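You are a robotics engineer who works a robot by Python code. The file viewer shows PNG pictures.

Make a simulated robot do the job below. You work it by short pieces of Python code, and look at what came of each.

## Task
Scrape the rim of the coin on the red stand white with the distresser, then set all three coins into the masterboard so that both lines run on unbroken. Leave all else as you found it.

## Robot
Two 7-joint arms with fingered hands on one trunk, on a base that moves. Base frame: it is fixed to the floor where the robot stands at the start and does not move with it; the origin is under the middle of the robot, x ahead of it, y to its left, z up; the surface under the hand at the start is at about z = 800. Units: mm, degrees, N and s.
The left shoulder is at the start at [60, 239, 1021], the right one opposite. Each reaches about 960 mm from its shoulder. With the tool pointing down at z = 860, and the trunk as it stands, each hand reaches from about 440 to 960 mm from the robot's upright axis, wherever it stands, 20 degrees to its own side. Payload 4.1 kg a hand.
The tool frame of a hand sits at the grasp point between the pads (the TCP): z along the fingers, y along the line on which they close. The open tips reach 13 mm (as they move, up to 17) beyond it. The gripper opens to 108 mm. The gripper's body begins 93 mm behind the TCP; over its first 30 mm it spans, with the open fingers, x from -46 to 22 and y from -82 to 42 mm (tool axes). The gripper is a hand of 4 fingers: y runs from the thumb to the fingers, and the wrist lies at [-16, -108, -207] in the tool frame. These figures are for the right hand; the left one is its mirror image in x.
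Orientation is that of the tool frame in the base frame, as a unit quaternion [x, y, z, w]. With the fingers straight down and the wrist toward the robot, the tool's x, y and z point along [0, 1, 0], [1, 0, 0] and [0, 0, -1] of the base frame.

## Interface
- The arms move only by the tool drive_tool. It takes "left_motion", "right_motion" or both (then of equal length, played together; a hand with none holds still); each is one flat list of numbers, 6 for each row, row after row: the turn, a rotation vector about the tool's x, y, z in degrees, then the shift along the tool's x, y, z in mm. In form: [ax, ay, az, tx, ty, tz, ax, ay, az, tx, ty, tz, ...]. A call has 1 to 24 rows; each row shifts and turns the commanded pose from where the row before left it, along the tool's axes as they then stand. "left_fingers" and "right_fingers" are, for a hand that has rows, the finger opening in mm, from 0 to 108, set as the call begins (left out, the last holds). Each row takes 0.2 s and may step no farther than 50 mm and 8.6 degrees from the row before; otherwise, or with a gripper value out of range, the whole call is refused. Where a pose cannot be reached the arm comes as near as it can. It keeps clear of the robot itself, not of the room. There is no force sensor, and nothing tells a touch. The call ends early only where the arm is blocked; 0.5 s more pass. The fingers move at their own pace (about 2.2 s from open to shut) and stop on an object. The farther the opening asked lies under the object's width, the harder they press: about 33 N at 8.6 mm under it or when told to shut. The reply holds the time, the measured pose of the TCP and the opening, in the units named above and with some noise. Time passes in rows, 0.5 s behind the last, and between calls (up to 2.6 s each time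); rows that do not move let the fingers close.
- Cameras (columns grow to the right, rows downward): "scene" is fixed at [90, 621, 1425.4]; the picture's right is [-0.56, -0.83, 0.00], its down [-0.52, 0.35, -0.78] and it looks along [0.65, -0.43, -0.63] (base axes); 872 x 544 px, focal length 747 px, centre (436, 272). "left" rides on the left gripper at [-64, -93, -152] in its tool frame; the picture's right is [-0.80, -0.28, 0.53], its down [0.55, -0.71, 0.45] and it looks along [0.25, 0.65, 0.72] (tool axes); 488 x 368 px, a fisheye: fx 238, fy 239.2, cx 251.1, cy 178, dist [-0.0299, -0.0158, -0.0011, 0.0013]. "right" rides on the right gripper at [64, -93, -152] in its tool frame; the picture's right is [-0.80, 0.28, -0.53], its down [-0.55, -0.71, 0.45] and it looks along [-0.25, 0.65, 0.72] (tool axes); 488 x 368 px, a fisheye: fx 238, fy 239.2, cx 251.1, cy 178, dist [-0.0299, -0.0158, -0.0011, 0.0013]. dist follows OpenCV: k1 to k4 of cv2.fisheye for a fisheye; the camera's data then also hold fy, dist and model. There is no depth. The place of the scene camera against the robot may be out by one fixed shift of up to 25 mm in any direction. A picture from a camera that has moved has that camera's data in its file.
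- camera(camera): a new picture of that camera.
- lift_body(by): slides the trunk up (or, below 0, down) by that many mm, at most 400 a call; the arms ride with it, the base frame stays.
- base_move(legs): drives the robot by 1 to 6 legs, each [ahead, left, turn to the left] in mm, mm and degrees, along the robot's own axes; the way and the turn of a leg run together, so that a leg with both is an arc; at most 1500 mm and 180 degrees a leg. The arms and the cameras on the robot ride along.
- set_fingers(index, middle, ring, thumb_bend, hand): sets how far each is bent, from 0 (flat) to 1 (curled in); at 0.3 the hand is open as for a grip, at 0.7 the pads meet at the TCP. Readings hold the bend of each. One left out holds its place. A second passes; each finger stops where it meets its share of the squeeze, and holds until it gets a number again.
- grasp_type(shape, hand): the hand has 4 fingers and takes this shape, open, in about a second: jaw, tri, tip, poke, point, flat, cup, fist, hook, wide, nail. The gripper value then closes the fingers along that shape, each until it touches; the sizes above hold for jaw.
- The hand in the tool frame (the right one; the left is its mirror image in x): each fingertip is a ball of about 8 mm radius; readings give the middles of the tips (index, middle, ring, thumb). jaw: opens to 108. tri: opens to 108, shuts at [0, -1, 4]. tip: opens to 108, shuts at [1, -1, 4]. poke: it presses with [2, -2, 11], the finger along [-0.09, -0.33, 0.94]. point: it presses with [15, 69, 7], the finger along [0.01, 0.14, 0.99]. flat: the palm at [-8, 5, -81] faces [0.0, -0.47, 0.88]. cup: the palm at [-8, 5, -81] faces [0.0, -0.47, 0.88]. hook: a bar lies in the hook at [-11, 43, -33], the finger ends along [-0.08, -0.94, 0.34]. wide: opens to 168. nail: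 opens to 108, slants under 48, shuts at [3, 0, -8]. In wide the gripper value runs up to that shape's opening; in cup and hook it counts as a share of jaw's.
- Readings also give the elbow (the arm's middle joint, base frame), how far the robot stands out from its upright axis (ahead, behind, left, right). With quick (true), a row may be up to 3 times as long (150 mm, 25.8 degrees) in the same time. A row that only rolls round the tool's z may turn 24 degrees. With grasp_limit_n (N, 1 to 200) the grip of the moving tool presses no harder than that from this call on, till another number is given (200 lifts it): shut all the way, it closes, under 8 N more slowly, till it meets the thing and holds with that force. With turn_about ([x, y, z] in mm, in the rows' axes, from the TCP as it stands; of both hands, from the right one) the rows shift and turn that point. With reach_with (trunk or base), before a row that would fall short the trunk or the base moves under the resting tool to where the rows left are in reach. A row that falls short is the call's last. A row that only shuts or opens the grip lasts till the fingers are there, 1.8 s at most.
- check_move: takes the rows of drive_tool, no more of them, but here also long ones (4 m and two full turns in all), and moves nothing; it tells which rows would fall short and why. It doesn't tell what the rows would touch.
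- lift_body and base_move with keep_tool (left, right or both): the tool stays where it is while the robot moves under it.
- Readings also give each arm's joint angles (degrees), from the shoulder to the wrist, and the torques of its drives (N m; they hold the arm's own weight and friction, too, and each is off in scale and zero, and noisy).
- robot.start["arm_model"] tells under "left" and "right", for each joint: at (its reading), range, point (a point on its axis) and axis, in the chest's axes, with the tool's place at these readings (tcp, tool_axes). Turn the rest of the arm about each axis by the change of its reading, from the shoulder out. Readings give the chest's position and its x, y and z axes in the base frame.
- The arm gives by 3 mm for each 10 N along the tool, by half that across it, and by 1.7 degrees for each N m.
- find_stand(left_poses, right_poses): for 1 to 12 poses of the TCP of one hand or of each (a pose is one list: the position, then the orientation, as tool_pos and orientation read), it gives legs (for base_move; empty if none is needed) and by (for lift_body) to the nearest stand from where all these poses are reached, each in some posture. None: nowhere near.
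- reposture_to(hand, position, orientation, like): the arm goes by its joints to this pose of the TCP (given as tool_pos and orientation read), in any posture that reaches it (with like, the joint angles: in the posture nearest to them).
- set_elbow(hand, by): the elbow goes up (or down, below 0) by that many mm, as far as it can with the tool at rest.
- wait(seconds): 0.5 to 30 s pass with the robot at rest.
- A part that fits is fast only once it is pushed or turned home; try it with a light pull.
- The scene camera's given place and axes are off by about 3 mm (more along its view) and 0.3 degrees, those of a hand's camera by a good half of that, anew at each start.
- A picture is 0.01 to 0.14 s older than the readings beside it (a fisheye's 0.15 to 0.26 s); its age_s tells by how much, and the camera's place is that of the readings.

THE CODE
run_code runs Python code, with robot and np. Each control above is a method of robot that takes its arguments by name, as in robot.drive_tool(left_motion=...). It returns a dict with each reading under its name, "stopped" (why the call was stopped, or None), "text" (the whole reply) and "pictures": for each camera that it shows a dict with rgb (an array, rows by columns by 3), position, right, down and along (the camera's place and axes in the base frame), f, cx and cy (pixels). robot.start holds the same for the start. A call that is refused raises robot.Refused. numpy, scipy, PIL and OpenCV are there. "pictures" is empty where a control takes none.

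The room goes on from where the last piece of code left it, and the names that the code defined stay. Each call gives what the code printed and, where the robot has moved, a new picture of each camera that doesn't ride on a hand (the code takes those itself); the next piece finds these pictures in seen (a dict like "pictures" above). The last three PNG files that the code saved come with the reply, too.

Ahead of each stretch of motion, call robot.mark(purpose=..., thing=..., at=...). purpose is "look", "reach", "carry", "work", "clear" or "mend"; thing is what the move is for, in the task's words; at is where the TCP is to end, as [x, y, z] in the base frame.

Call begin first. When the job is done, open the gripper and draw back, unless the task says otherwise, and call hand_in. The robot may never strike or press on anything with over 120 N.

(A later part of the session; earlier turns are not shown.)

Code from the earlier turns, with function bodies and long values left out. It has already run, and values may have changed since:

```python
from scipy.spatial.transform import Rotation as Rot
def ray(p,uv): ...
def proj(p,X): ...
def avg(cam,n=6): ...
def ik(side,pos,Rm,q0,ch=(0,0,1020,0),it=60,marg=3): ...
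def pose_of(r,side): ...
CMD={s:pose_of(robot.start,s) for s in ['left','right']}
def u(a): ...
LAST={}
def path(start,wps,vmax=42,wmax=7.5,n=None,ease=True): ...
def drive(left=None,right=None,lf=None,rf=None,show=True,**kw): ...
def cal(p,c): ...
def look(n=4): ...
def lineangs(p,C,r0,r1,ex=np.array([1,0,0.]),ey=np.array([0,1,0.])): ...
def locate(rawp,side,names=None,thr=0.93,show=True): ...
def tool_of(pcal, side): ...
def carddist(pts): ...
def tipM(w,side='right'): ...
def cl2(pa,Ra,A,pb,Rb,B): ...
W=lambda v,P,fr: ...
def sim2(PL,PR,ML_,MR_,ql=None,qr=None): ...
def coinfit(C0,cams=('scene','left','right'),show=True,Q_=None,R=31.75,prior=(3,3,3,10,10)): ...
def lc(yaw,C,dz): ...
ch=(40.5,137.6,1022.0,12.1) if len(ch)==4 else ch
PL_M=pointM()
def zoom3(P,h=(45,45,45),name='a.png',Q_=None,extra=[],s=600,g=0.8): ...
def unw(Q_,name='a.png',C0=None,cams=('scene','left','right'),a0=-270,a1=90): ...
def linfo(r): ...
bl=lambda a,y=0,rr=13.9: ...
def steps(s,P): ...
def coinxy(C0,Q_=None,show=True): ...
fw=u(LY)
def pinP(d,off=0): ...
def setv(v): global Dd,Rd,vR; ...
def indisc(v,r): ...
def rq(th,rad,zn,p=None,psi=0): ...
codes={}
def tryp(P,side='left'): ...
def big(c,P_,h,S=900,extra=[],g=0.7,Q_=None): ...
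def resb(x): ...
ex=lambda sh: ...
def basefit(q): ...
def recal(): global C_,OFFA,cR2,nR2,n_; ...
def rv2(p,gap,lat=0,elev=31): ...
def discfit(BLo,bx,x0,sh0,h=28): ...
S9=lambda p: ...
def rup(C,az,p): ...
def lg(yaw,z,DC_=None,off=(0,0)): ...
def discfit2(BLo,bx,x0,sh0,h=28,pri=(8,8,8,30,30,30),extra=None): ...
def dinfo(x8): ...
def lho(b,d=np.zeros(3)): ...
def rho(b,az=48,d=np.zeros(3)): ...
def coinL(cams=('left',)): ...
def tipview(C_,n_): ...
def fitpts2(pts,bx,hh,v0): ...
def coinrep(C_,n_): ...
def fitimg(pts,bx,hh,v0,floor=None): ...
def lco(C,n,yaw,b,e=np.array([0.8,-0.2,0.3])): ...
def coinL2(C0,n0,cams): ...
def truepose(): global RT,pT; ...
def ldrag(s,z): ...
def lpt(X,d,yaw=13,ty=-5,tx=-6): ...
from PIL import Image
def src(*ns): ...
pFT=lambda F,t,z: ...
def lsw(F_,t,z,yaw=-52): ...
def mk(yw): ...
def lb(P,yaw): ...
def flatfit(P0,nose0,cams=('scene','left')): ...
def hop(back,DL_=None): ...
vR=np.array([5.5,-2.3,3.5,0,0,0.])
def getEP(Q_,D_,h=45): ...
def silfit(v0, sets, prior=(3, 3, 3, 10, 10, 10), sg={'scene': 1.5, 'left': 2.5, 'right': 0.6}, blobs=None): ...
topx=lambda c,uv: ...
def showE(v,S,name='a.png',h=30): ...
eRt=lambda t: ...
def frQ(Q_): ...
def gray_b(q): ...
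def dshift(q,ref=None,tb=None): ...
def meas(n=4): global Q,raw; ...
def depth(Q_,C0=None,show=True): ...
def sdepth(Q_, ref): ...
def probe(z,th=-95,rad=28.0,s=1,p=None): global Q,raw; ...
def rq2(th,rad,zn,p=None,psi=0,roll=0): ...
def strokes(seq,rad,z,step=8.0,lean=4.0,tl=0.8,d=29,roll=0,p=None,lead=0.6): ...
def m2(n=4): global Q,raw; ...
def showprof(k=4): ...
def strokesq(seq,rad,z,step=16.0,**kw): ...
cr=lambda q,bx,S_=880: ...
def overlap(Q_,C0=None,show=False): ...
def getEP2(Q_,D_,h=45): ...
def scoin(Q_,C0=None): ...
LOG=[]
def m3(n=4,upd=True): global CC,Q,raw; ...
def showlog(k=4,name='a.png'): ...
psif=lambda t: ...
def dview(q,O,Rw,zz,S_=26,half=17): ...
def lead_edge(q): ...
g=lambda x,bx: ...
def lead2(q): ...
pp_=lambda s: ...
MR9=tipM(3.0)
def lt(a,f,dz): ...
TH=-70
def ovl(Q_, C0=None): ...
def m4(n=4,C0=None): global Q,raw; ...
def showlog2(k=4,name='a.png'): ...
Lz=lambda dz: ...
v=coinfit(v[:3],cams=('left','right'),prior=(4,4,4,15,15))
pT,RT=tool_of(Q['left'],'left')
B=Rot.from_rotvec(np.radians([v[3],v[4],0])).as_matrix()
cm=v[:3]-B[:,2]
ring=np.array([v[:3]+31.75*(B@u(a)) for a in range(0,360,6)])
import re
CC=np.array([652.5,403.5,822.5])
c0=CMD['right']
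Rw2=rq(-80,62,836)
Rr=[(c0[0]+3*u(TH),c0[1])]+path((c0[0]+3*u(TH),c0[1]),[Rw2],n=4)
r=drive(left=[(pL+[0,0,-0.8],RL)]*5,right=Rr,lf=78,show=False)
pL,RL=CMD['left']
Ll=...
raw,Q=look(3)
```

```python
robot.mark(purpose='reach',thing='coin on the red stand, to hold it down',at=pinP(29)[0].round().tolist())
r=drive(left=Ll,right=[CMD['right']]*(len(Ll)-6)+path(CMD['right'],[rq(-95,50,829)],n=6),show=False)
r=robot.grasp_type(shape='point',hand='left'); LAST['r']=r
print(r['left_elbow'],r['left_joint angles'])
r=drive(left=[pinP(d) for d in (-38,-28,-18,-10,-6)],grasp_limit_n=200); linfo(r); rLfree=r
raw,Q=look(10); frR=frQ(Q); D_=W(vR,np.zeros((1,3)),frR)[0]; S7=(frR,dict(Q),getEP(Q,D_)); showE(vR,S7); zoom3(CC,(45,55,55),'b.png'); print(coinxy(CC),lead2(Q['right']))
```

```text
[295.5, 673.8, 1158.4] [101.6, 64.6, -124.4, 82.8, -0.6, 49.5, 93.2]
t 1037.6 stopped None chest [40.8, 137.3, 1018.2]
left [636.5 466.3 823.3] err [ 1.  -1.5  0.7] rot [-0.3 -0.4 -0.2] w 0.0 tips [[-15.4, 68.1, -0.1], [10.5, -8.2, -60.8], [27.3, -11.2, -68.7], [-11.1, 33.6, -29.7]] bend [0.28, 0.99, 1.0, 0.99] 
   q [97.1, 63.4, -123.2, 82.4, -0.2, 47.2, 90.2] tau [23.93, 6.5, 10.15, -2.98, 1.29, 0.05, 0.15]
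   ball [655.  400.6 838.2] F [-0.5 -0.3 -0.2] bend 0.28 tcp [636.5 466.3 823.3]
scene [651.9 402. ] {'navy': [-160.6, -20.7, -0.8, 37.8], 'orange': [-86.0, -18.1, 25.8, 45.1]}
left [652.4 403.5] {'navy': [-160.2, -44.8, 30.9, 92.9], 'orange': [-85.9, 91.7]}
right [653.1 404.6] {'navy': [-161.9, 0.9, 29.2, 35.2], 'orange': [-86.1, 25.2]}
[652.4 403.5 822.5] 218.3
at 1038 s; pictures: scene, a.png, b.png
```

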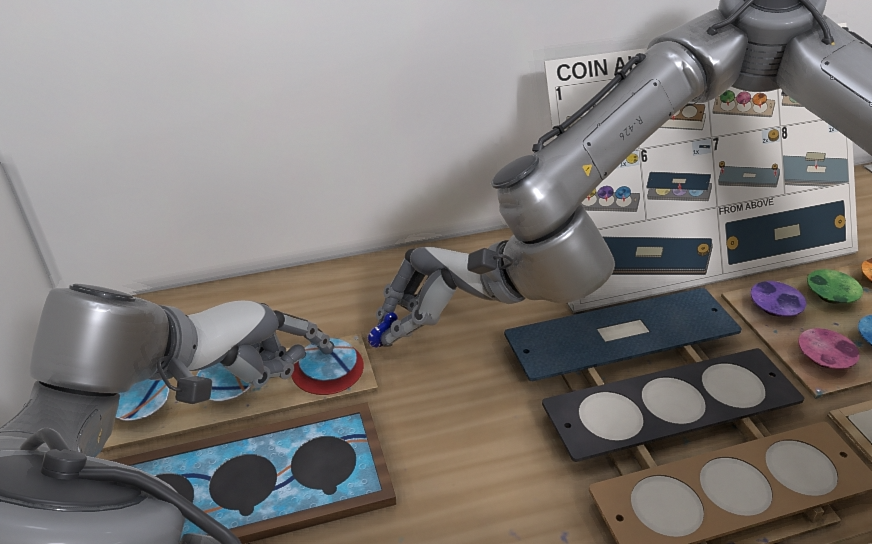

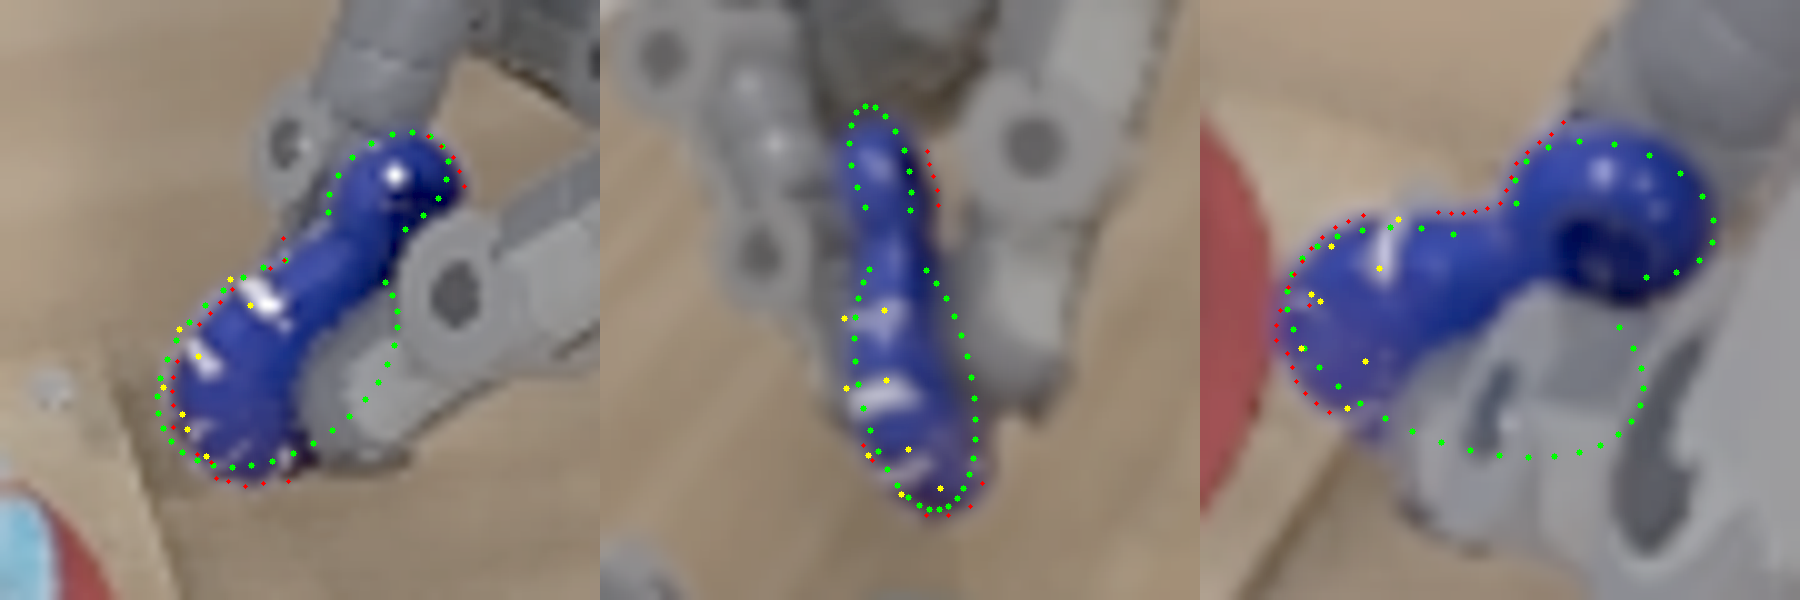

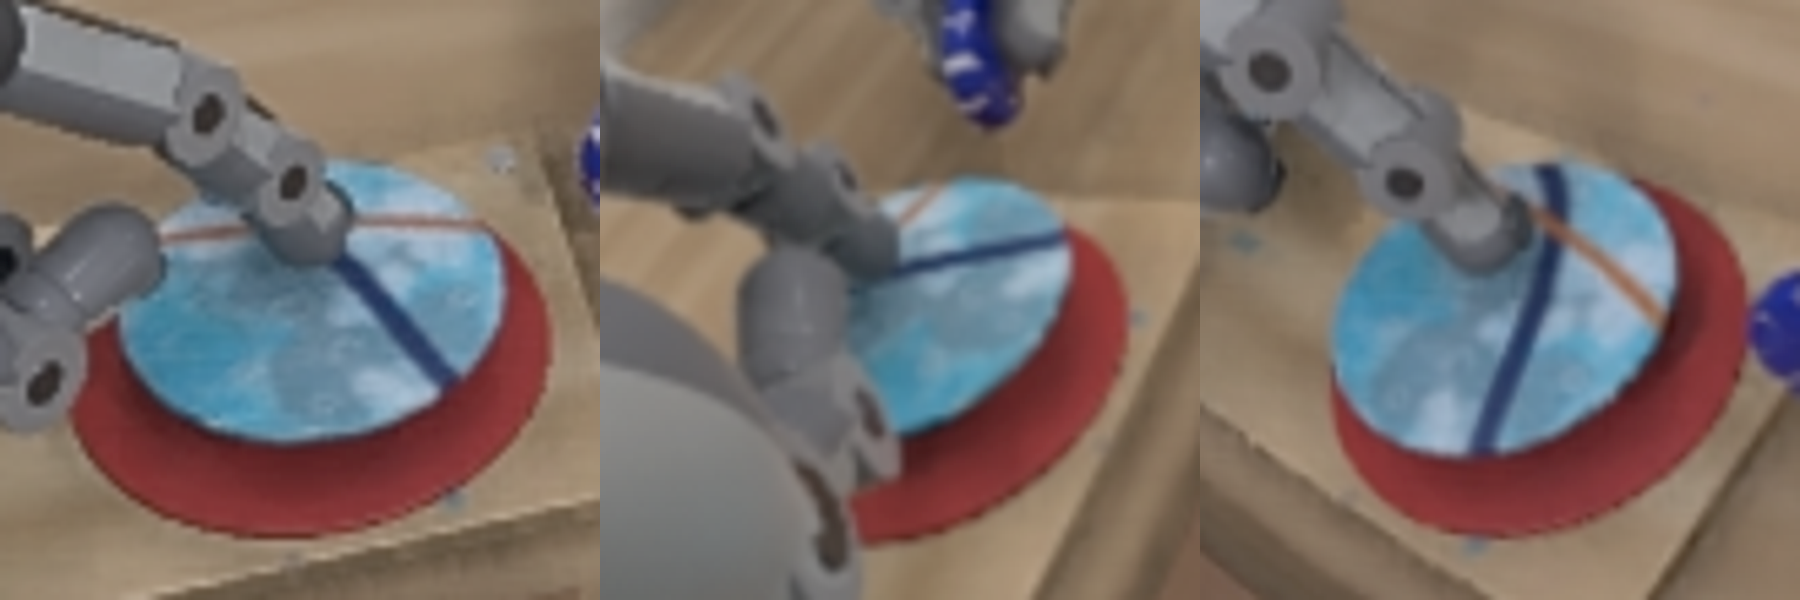

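```python
Pc=W(vR,np.array([[-8,0,0.]]),frR)[0]
org={c:proj(Q[c],Pc)[0].astype(int)-30 for c in Q}; scale={c:10 for c in Q}
obs={'scene':[(bl(-126,0,13.2),(261,297)),(bl(-90,0,13.2),(203,360))],
     'left':[(bl(-126,0,13.2),(281,320)),(bl(-90,0,13.2),(283,397)),(bl(-54,0,13.2),(311,468))],
     'right':[(bl(-126,-2.6,13.2),(190,226)),(bl(-126,2.6,13.2),(183,277))]}
BL7={(0,c):[(P_,topx(c,uv)) for P_,uv in obs[c]] for c in obs}
v=silfit(vR,[S7],blobs=BL7,prior=(1.5,1.5,1.5,5,5,4)); print(indisc(v,r)); vN7=v.copy(); setv(v)
r=drive(left=[pinP(d) for d in (-2,2,6,11,16,21,26,29)],show=False); linfo(r)
raw,Q=look(3); CC=scoin(Q,np.array([652.9,402,822.5])); print(CC)
robot.mark(purpose='work',thing='rim of the coin on the red stand',at=rq(-95,29,823.3)[0].round().tolist())
r=drive(right=[rq(-95,46,827),rq(-95,40,824.5),rq(-95,35.5,823.5),rq(-95,33.5,823.3)],show=False)
raw,Q=look(6); g0=ovl(Q); print(g0); N_=W(vR,bl(-54,0,15)[None],frQ(Q))[0]
Image.fromarray(np.hstack([big(c,N_,h,600)[0] for c,h in (('scene',14),('left',18),('right',20))])).save('b.png')
```

```text
[ 7.6 -5.1  0.6 -4.9 -4.5  4.8  1.3  0.8  0.6  0.7 -0.2 -0.2] sd [1.1 0.6 0.8 1.2 0.6 0.7] rms 0.78 [((0, 'scene'), 24), ((0, 'left'), 11), ((0, 'right'), 31)]
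[[-3.5  3.9 -6.8]
 [-3.3  3.7  7.6]]
   ball [655.6 397.7 827. ] F [  2.6  -6.  -23.8] bend 0.21 tcp [636.2 470.1 800. ]
[653.7 400.7 822.5]
(np.float64(-0.38), -94, array([653.6, 400.9, 823.7]))
at 1042 s; pictures: scene, b.png
```

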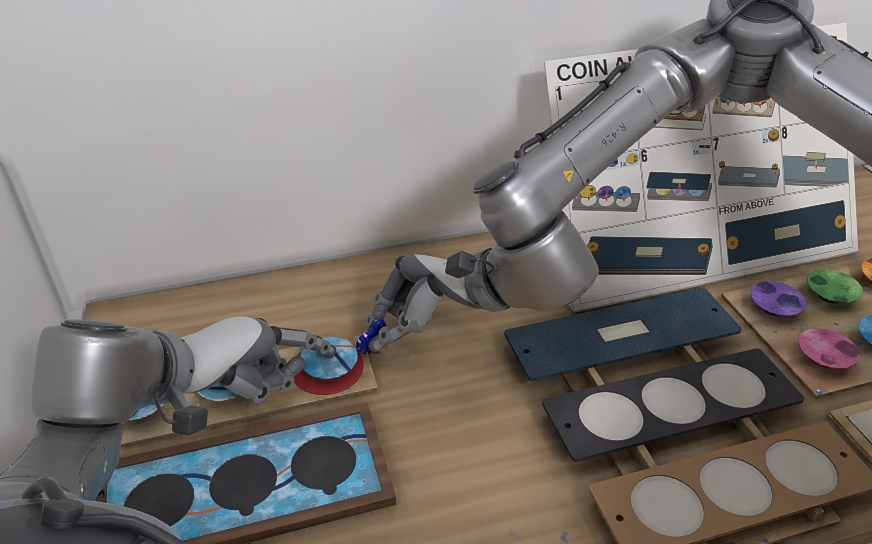

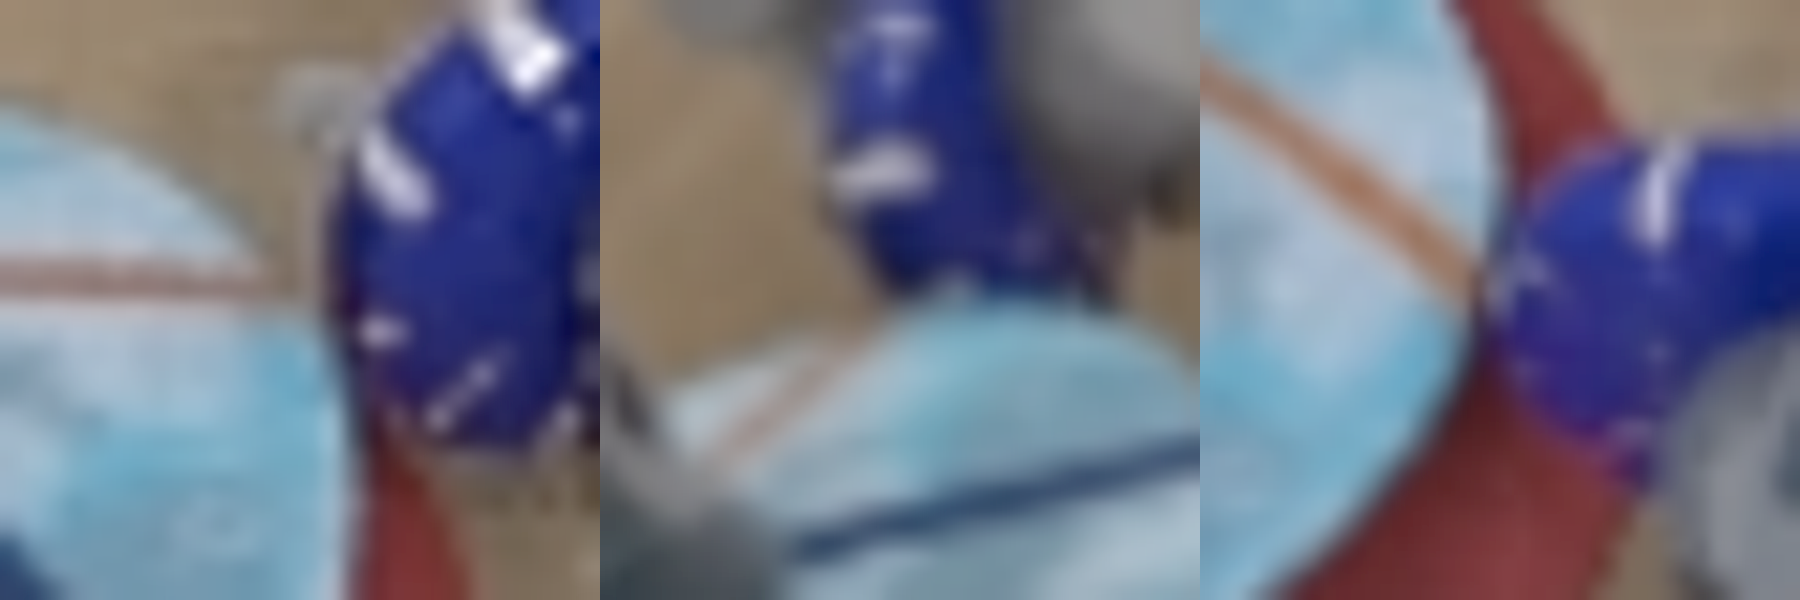

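```python
for c,uv in (('left',(362,283)),('scene',(382,330))):
    h={'left':18,'scene':14}[c]; o_=proj(Q[c],N_)[0].astype(int)-h; px=(np.array(uv)+0.5)/(300/h)-0.5+o_
    cf=coinfit([CC[0],CC[1],823.5],(c,),prior=(5,5,0.01,0.01,0.01),show=False)[:3]; d=ray(Q[c],px[None])[0]; P_=Q[c]['position']
    print(c,[(z,round(np.hypot(*(P_+d*(z-P_[2])/d[2]-cf)[:2]),1)) for z in (821,822,823,824,825)])
def m5(n=4,upd=False):
    global raw,Q,CC
    raw={c:avg(c,n) for c in ('right','scene')}; Q={c:cal(raw[c],c) for c in raw}
    ov=ovl(Q); r=LAST['r']; a=np.array(r['right_joint angles']); Cs=scoin(Q)
    print('ovl',ov,'scene coin',Cs[:2].round(1),lineangs(Q['right'],ov[2],27,30),'lead',lead2(Q['right']),'wrist',r['right_joint torques'][4:],'card',carddist(ik('right',*pose_of(r,'right'),a,ch)[2]))
    LOG.append((ov,dict(Q)))
    if upd and np.linalg.norm(Cs-CC)<3: CC=Cs
    return ov[0]
def seat_search(th,zs,rad,z0):
    for k,z in enumerate(zs):
        P=([rq(th+3,rad+2.2,(z+z0)/2,psi=psif(th))] if k else [])+[rq(th+a,rad+b,z,psi=psif(th)) for a,b in ((5,2.0),(4.5,1.0),(2.5,0.4),(0,0))]; z0=z
        drive(right=P,show=False); print('z',z,end=' ')
        if m5()>1.9: return z
    return None
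ZC=seat_search(-95,[823.2],29.8,823.3); showlog(1)
```

```text
left [(821, np.float64(39.3)), (822, np.float64(37.7)), (823, np.float64(36.1)), (824, np.float64(34.6)), (825, np.float64(33.1))]
scene [(821, np.float64(35.6)), (822, np.float64(35.3)), (823, np.float64(35.0)), (824, np.float64(34.7)), (825, np.float64(34.5))]
z 823.2 ovl (np.float64(2.15), -94, array([653.7, 401.5, 824. ])) scene coin [654.3 400.7] {'navy': [-161.8, 1.3], 'orange': [-86.8, 41.7]} lead 218.03 wrist [-0.68, -0.34, -0.05] card 124
at 1043 s; pictures: scene, a.png
```

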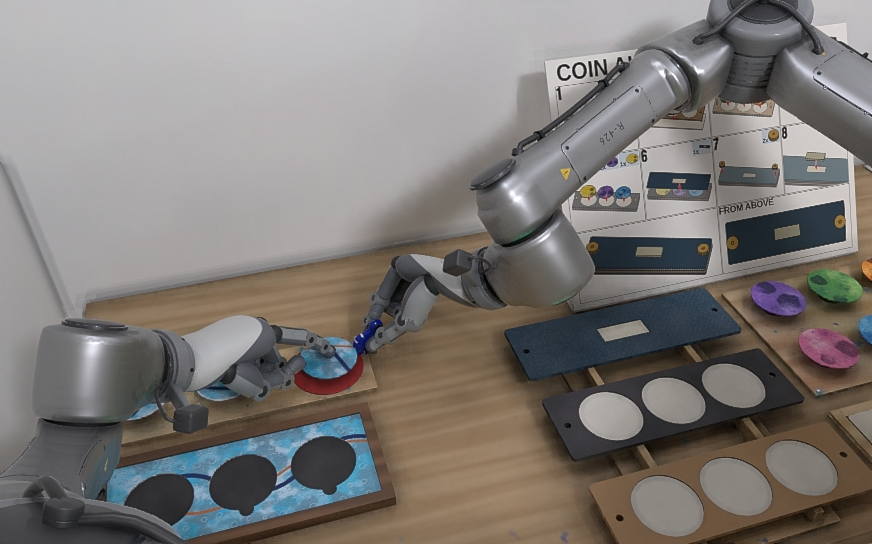

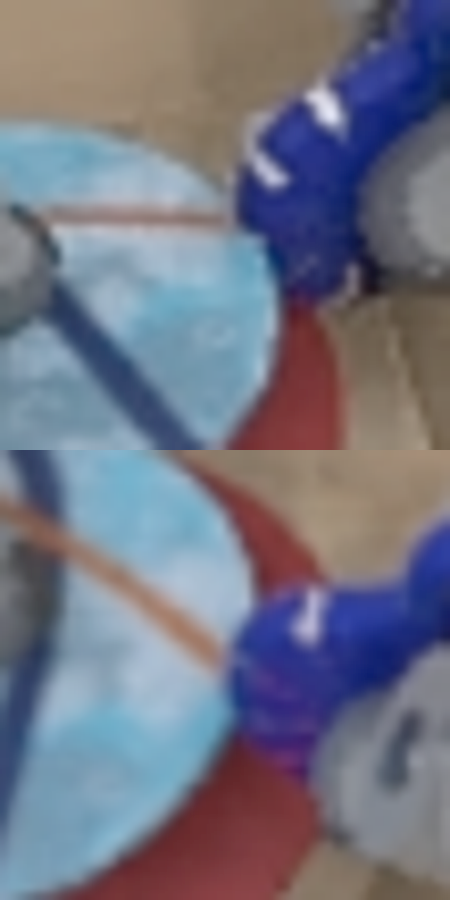

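```python
ZC=823.0; RAD=29.4; CC=np.array([654.2,400.9,822.5])
psif=lambda t:np.interp(t,[-182,-160,-78,-50],[10,2,0,-2])
def longpass(t0,t1,rad=None,step=7.6,quick=False,**kw):
    L,R_=strokes([t0,t1],RAD if rad is None else rad,ZC,step=step,lean=3.5,**kw)
    if quick: L.append(L[-1]); R_.append(R_[-1])
    c_=cl2(*pinP(11,3*u(t1)),PL_M,*R_[-1],MR9); q=np.array(LAST['r']['right_joint angles'],float)
    for x in R_: q,e,pt=ik('right',*x,q,ch)
    ok='every' in tryp(R_,'right')
    if c_[0]<5 or carddist(pt)<72 or not ok: print('not run',c_,carddist(pt),ok); return None
    drive(L,R_,show=False,**({'quick':True} if quick else {})); print(t1,end=' '); return m5()
t0=-95
for t1 in (-176,-53):
    ov=longpass(t0,t1)
    if ov is None or ov<1.7: break
    t0=t1
showlog(2); unw(Q,'b.png',C0=CC,cams=('scene','right'))
```

```text
-176 ovl (np.float64(5.75), -172, array([654. , 402.3, 824. ])) scene coin [654.6 401.8] {'navy': [-163.4, -6.8, 14.6], 'orange': [-89.6, -8.2, 24.9]} lead 218.15 wrist [-1.06, -0.01, 0.13] card 267
-53 ovl (np.float64(2.33), -52, array([652.1, 401.1, 824.5])) scene coin [653.2 402.5] {'navy': [-161.7, 2.7, 93.8], 'orange': [-88.0, 27.9]} lead 217.18 wrist [0.2, -0.51, 0.01] card 86
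at 1050 s; pictures: scene, a.png, b.png
```

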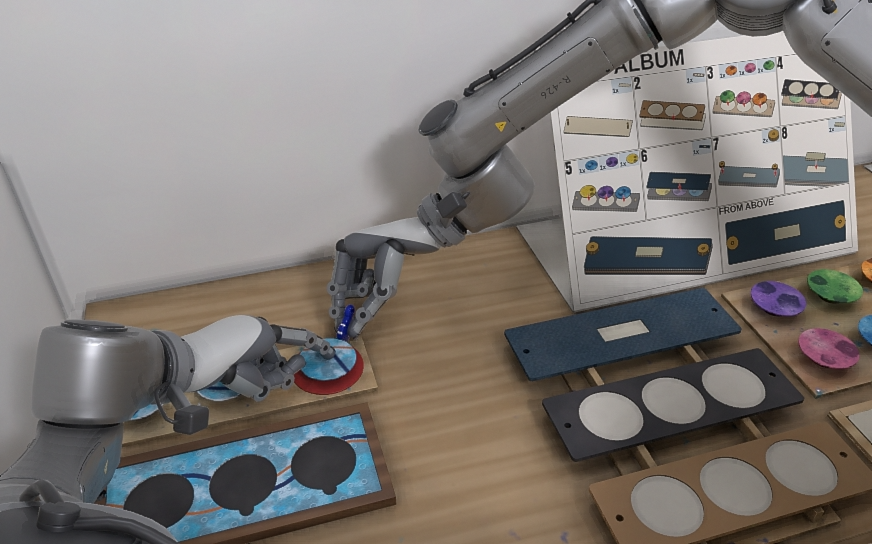

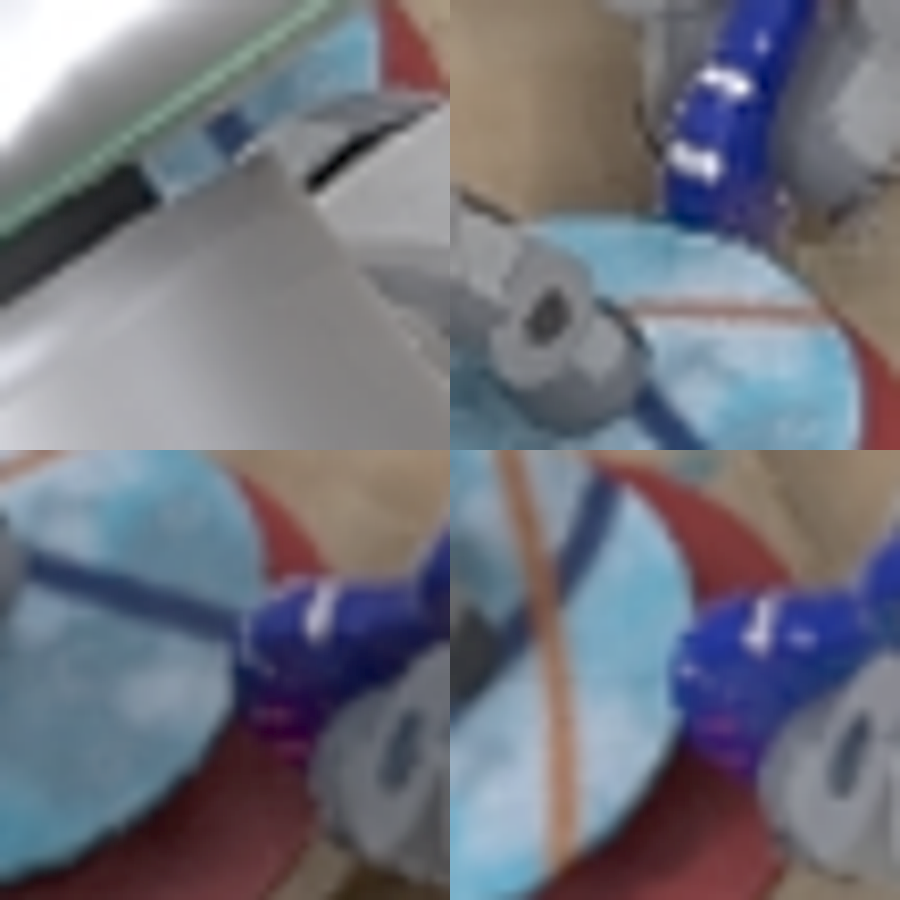

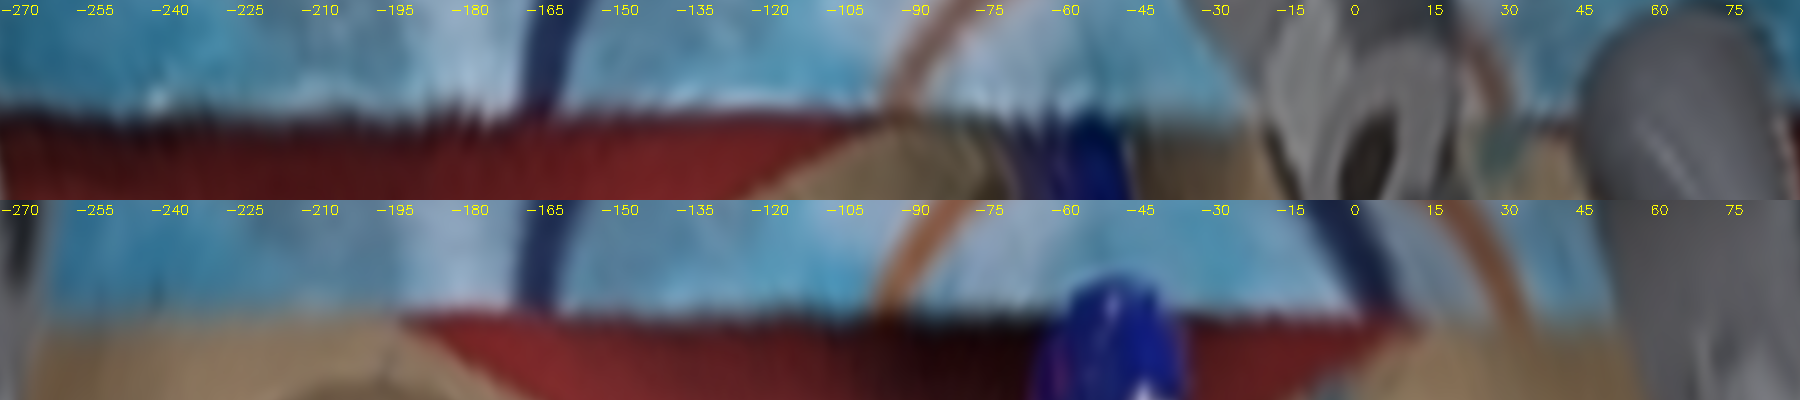

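```python
CC=np.array([653.2,402.4,822.5]); RAD=29.0
L,R_=strokes([-53,-75],RAD,ZC,step=7.5,lean=3.5); r=drive(L,R_,show=False); ov=m5(3)
for k in range(2):
    if ov<1.8: break
    L,R_=strokes([-75,-108]*5+[-75],RAD,ZC,step=11.1,lean=3.5,tl=0.4,lead=0.3)
    L+=[L[-1]]; R_+=[R_[-1]]
    r=drive(L,R_,quick=True,show=False); ov=m5(5,upd=True)
showlog(3); unw(Q,'b.png',C0=CC,cams=('scene','right'))
```

```text
ovl (np.float64(2.33), -75, array([652.8, 403. , 825.4])) scene coin [653.2 402.5] {'navy': [-163.4, 0.8, 26.3], 'orange': [-89.6, 26.0]} lead 217.62 wrist [-0.15, -0.77, 0.13] card 118
ovl (np.float64(2.12), -74, array([653.6, 403.7, 824.5])) scene coin [653.2 403.6] {'navy': [-161.4, 2.2, 28.2], 'orange': [-88.0, 27.7]} lead 218.3 wrist [-0.19, -0.6, 0.01] card 111
ovl (np.float64(1.73), -72, array([652.9, 403.8, 826. ])) scene coin [652.6 404.2] {'navy': [-161.4, 1.8], 'orange': [-87.8, 27.7]} lead 219.05 wrist [0.15, -0.84, -0.09] card 104
at 1065 s; pictures: scene, a.png, b.png
```

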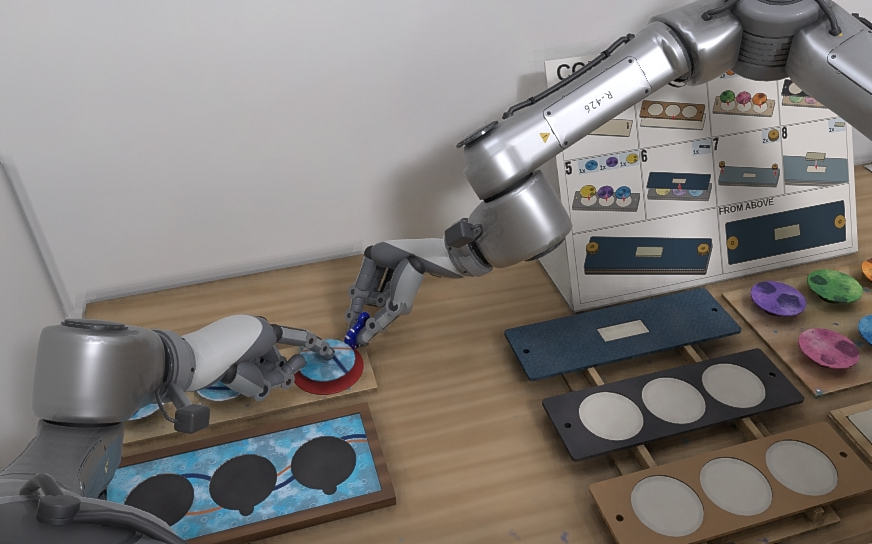

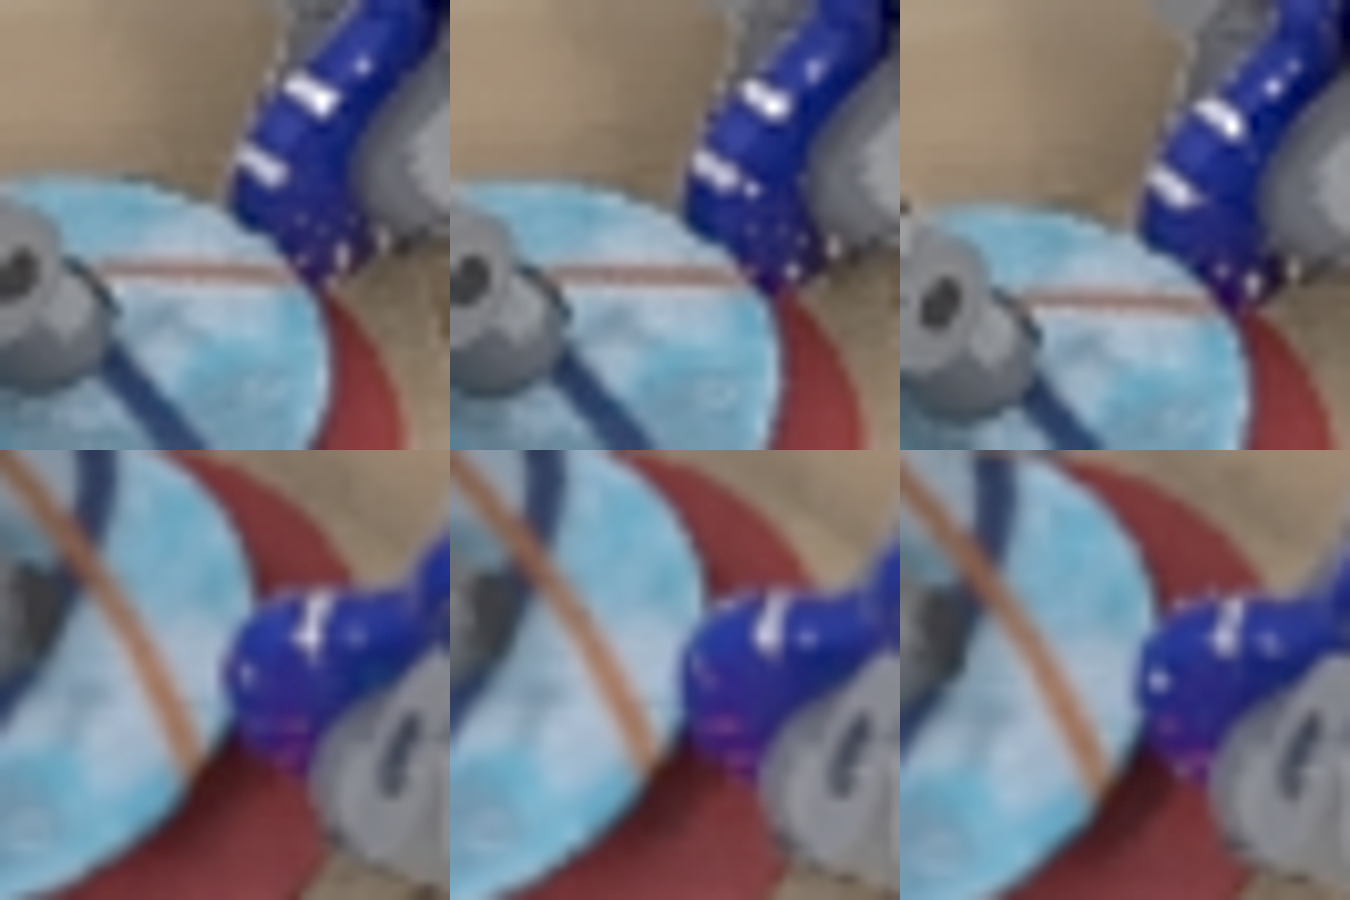

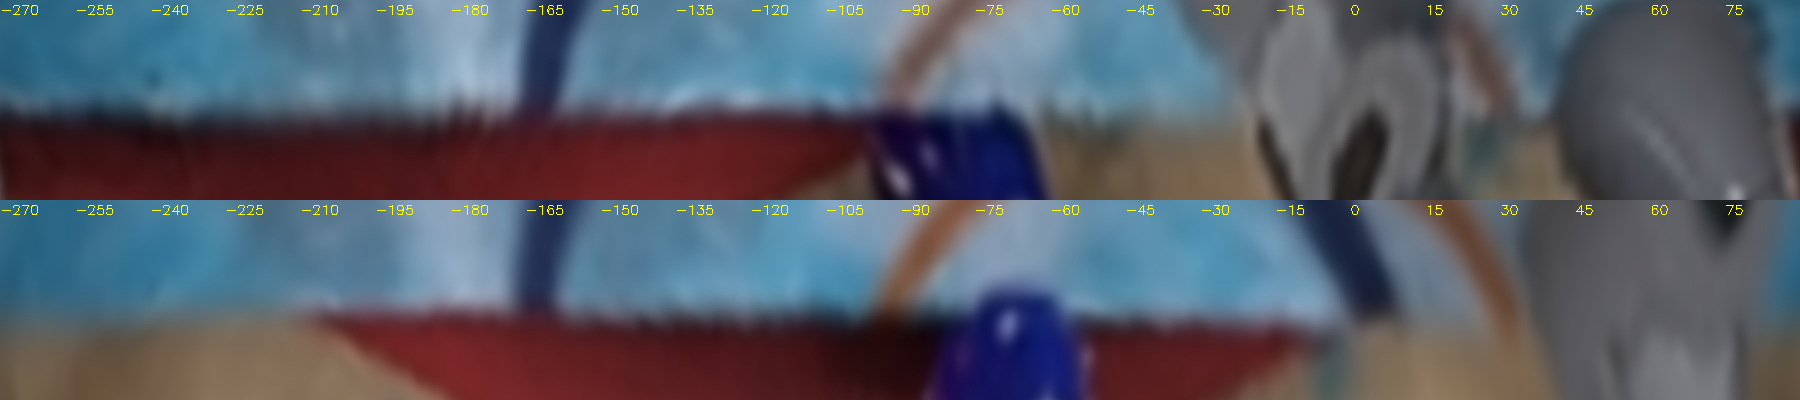

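```python
CC=np.array([652.6,404.2,822.5])
def fast(seq,rad,lean,k=0.62):
    L=[];R_=[]; tm=np.mean([min(seq),max(seq)])
    for t in seq:
        P_,Rm=rq2(t,rad,ZC,psi=-(1-k)*(t-tm)); R_.append((P_,Rm)); L.append(pinP(29,lean*u(t)-1.5*fw))
    return L,R_
L,R_=strokes([-75,-80],28.4,ZC,step=3,lean=3.5); r=drive(L,R_,show=False)
L,R_=strokesq([-80,-128,-80,-128,-80],28.3,ZC,step=24.5,lean=3.5,tl=0.4,lead=0.3); print(steps('right',R_))
r=drive(L,R_,quick=True,show=False); ov=m5(4,upd=True)
if ov>1.8:
    L,R_=strokes([-80,-84],27.2,ZC,step=4,lean=5.5); l,r_=strokes([-84,-108,-80,-108,-80],26.0,ZC,step=8,lean=7)
    r=drive(L+l,R_+r_,show=False); ov=m5(5); linfo(r); print(r['right_fingertips'])
showlog(2); unw(Q,'b.png',C0=CC,cams=('scene','right'))
```

```text
(np.float64(23.4), np.float64(21.6))
ovl (np.float64(2.58), -84, array([654.2, 406.9, 824.9])) scene coin [654.8 407.5] {'navy': [-160.1, 3.4], 'orange': [-86.5, 28.9]} lead 220.12 wrist [-0.65, 0.21, 0.01] card 107
ovl (np.float64(2.45), -81, array([653.6, 406.4, 824.5])) scene coin [653.9 406.3] {'navy': [-159.0, 4.7], 'orange': [-85.4, 28.5]} lead 221.25 wrist [-0.53, -1.54, 0.21] card 99
   ball [656.5 401.8 828.2] F [ -3.7 -10.7 -31.2] bend 0.28 tcp [637.1 464.6 809. ]
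[[0.8, 9.1, 4.3], [-8.8, -1.8, -63.0], [-26.7, -5.4, -71.6], [1.7, -7.0, 2.7]]
at 1073 s; pictures: scene, a.png, b.png
```

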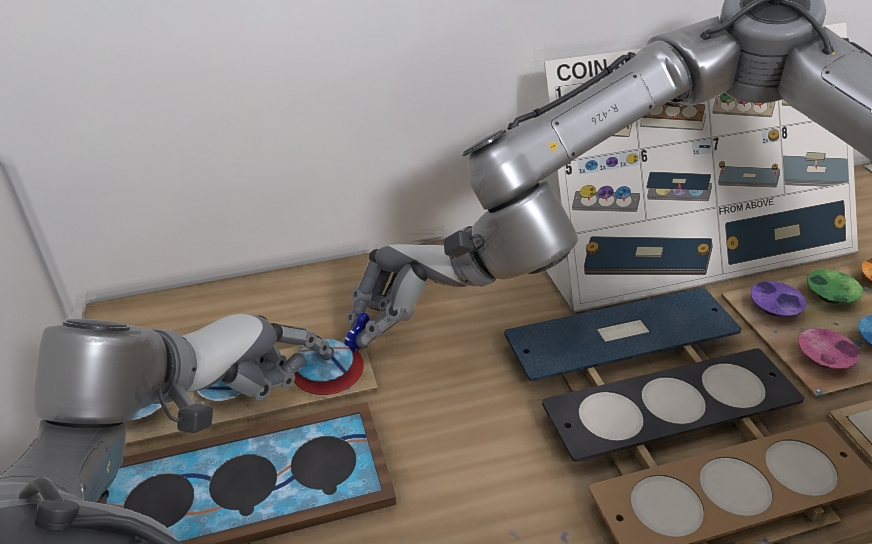

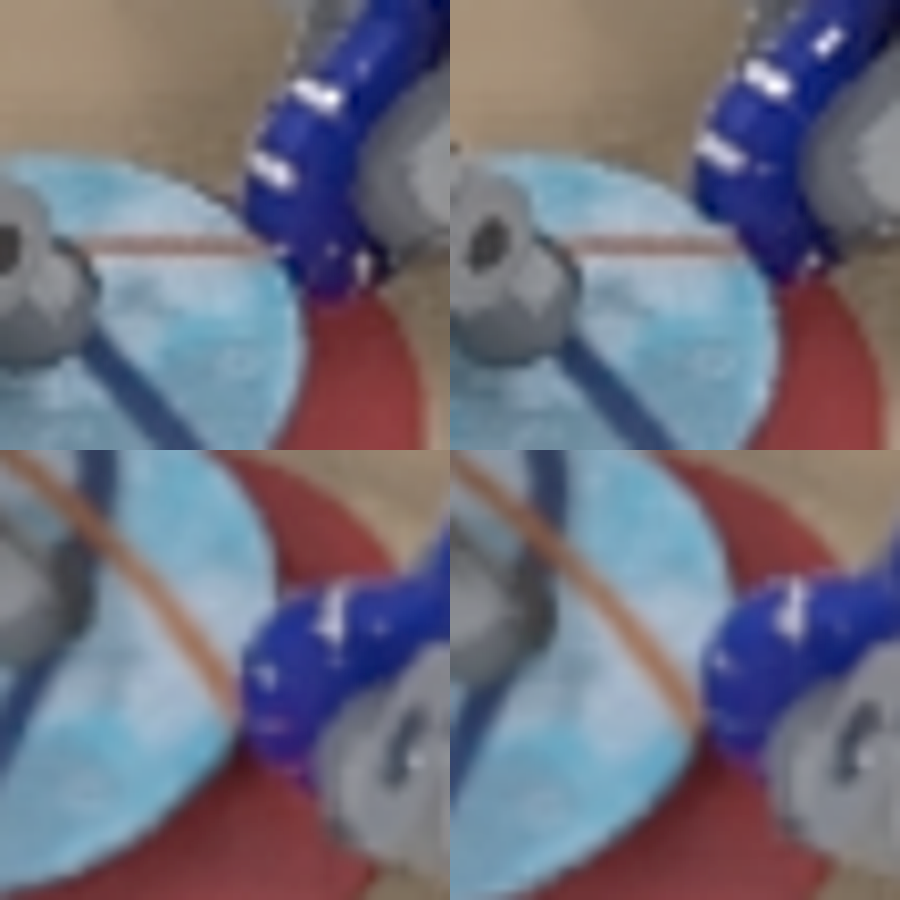

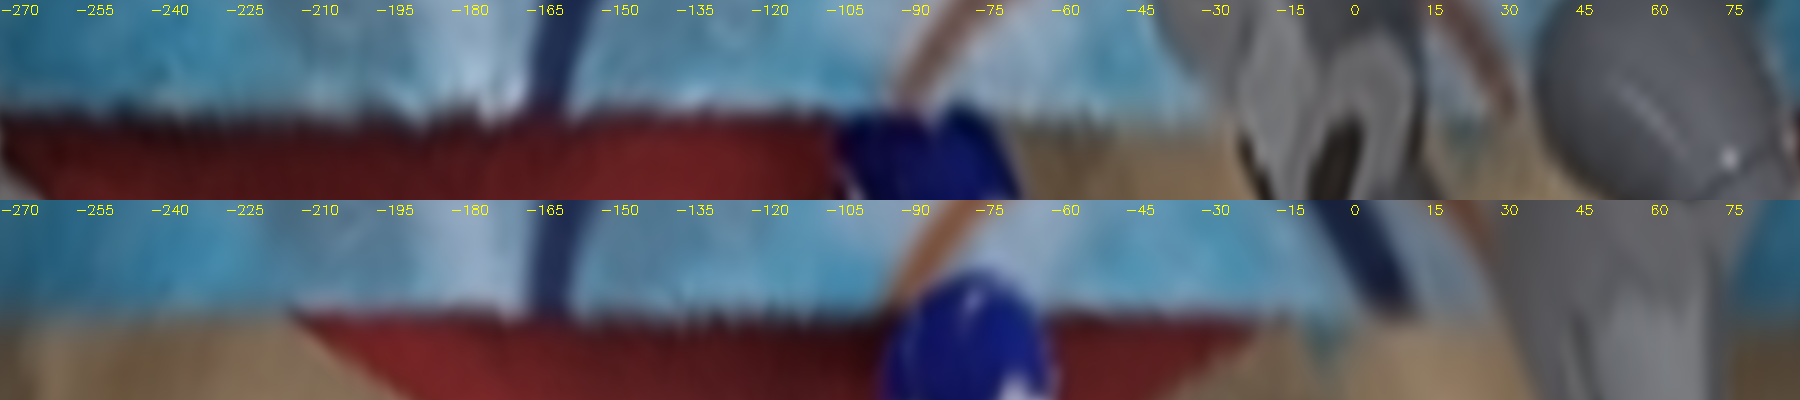

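```python
CC=np.array([653.9,406.3,822.5])
# zero-force seat radius follows the creep of the disc in the pinch
R0f=lambda le:30.75-(le-218.0)/1.3
print(R0f(221.25))
L,R_=strokes([-80,-84],26.3,ZC,step=4,lean=8); l,r_=strokes([-84,-108,-80,-108,-92],24.6,ZC,step=8,lean=9.5)
r=drive(L+l,R_+r_,show=False); ov=m5(5); linfo(r); print(r['right_fingertips'])
showlog(2); unw(Q,'b.png',C0=CC,cams=('scene','right'))
```

```text
28.25
ovl (np.float64(0.48), -88, array([651.9, 403.9, 824. ])) scene coin [652.1 404.7] {'navy': [-153.7, 9.4], 'orange': [-80.1]} lead 225.32 wrist [-1.54, -3.16, 0.24] card 117
   ball [653.2 397.5 827.9] F [ -1.8 -11.3 -31.8] bend 0.27 tcp [633.6 462.6 807.4]
[[1.3, 13.8, 4.5], [-8.8, -1.8, -63.0], [-26.7, -5.4, -71.6], [1.7, -1.9, 1.2]]
at 1076 s; pictures: scene, a.png, b.png
```

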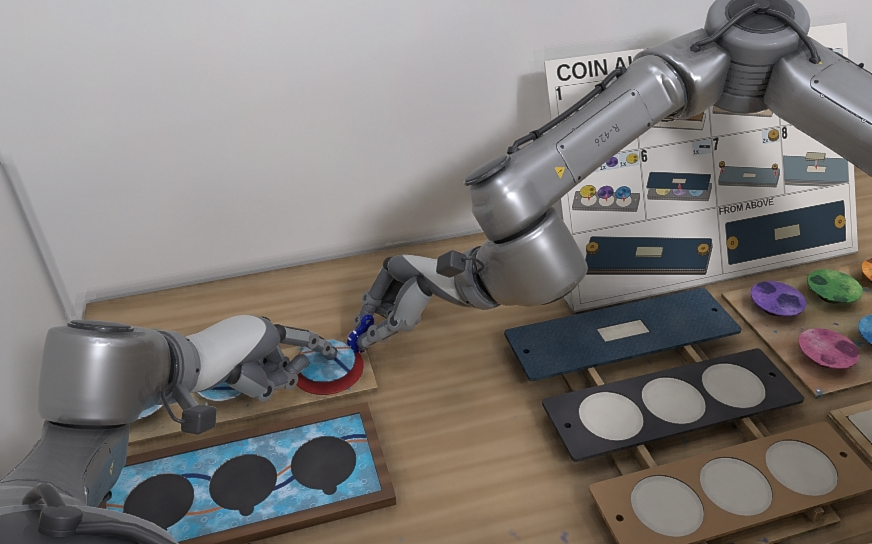

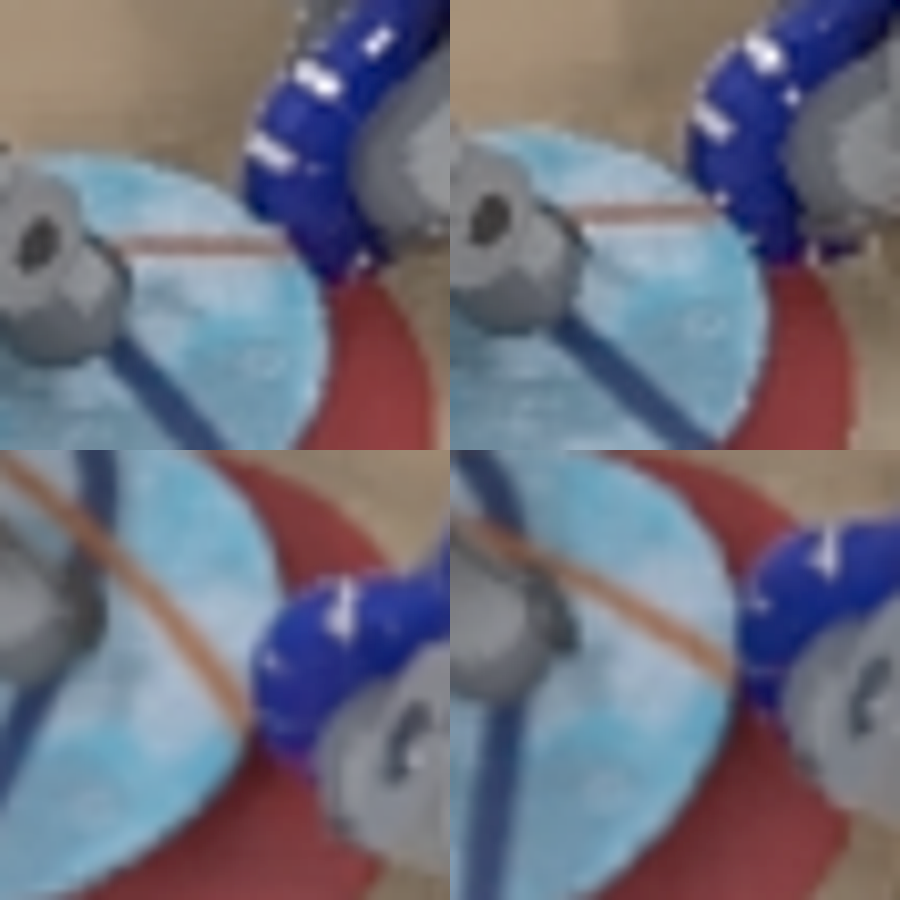

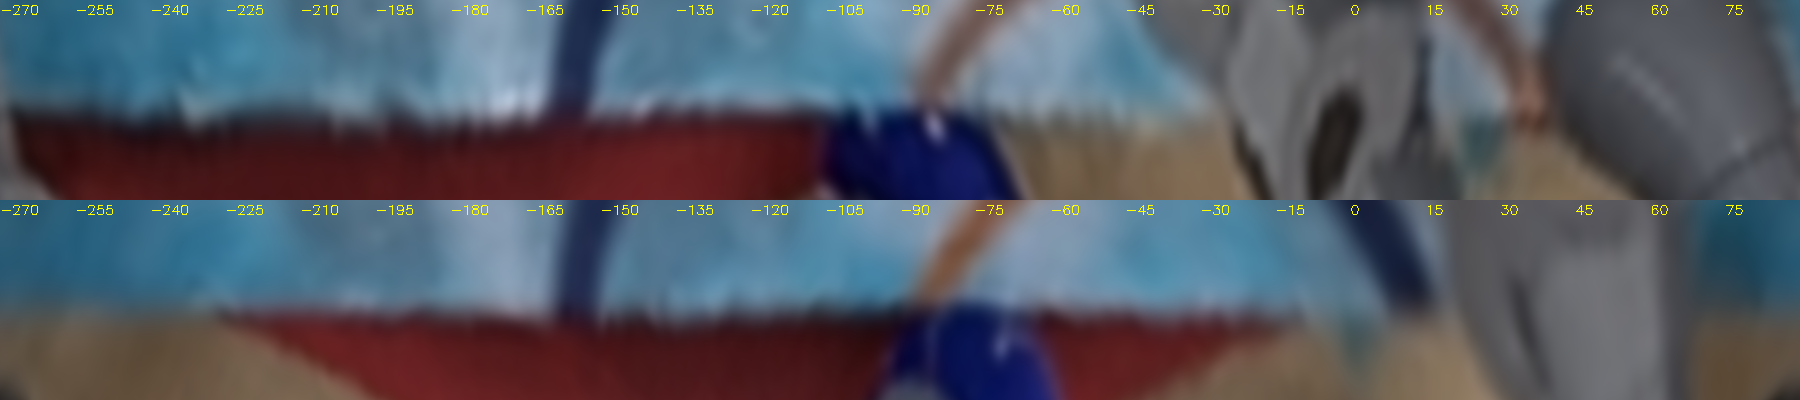

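```python
R_=[rq2(-92,rad,ZC) for rad in (26.5,28.5,31,34)]; L=[pinP(29,le*u(-92)-1.5*fw) for le in (7,4.5,2,1)]
r=drive(L,R_,show=False); print(r['right_fingertips'],r['right_gripper_width'])
raw,Q=look(10); frR=frQ(Q); CC=scoin(Q); print(CC,lead2(Q['right']),ovl(Q))
v0=vR+np.array([-2,2.5,-3,0,0,0]); D_=W(v0,np.zeros((1,3)),frR)[0]; S8=(frR,dict(Q),getEP2(Q,D_)); showE(v0,S8)
```

```text
[[1.3, 13.8, 4.5], [-8.8, -1.8, -63.0], [-26.7, -5.4, -71.6], [1.7, -1.9, 1.2]] 3.4
[652.  404.5 822.5] 223.47 (np.float64(-1.85), -88, array([651.1, 405.7, 822.8]))
at 1078 s; pictures: scene, a.png
```

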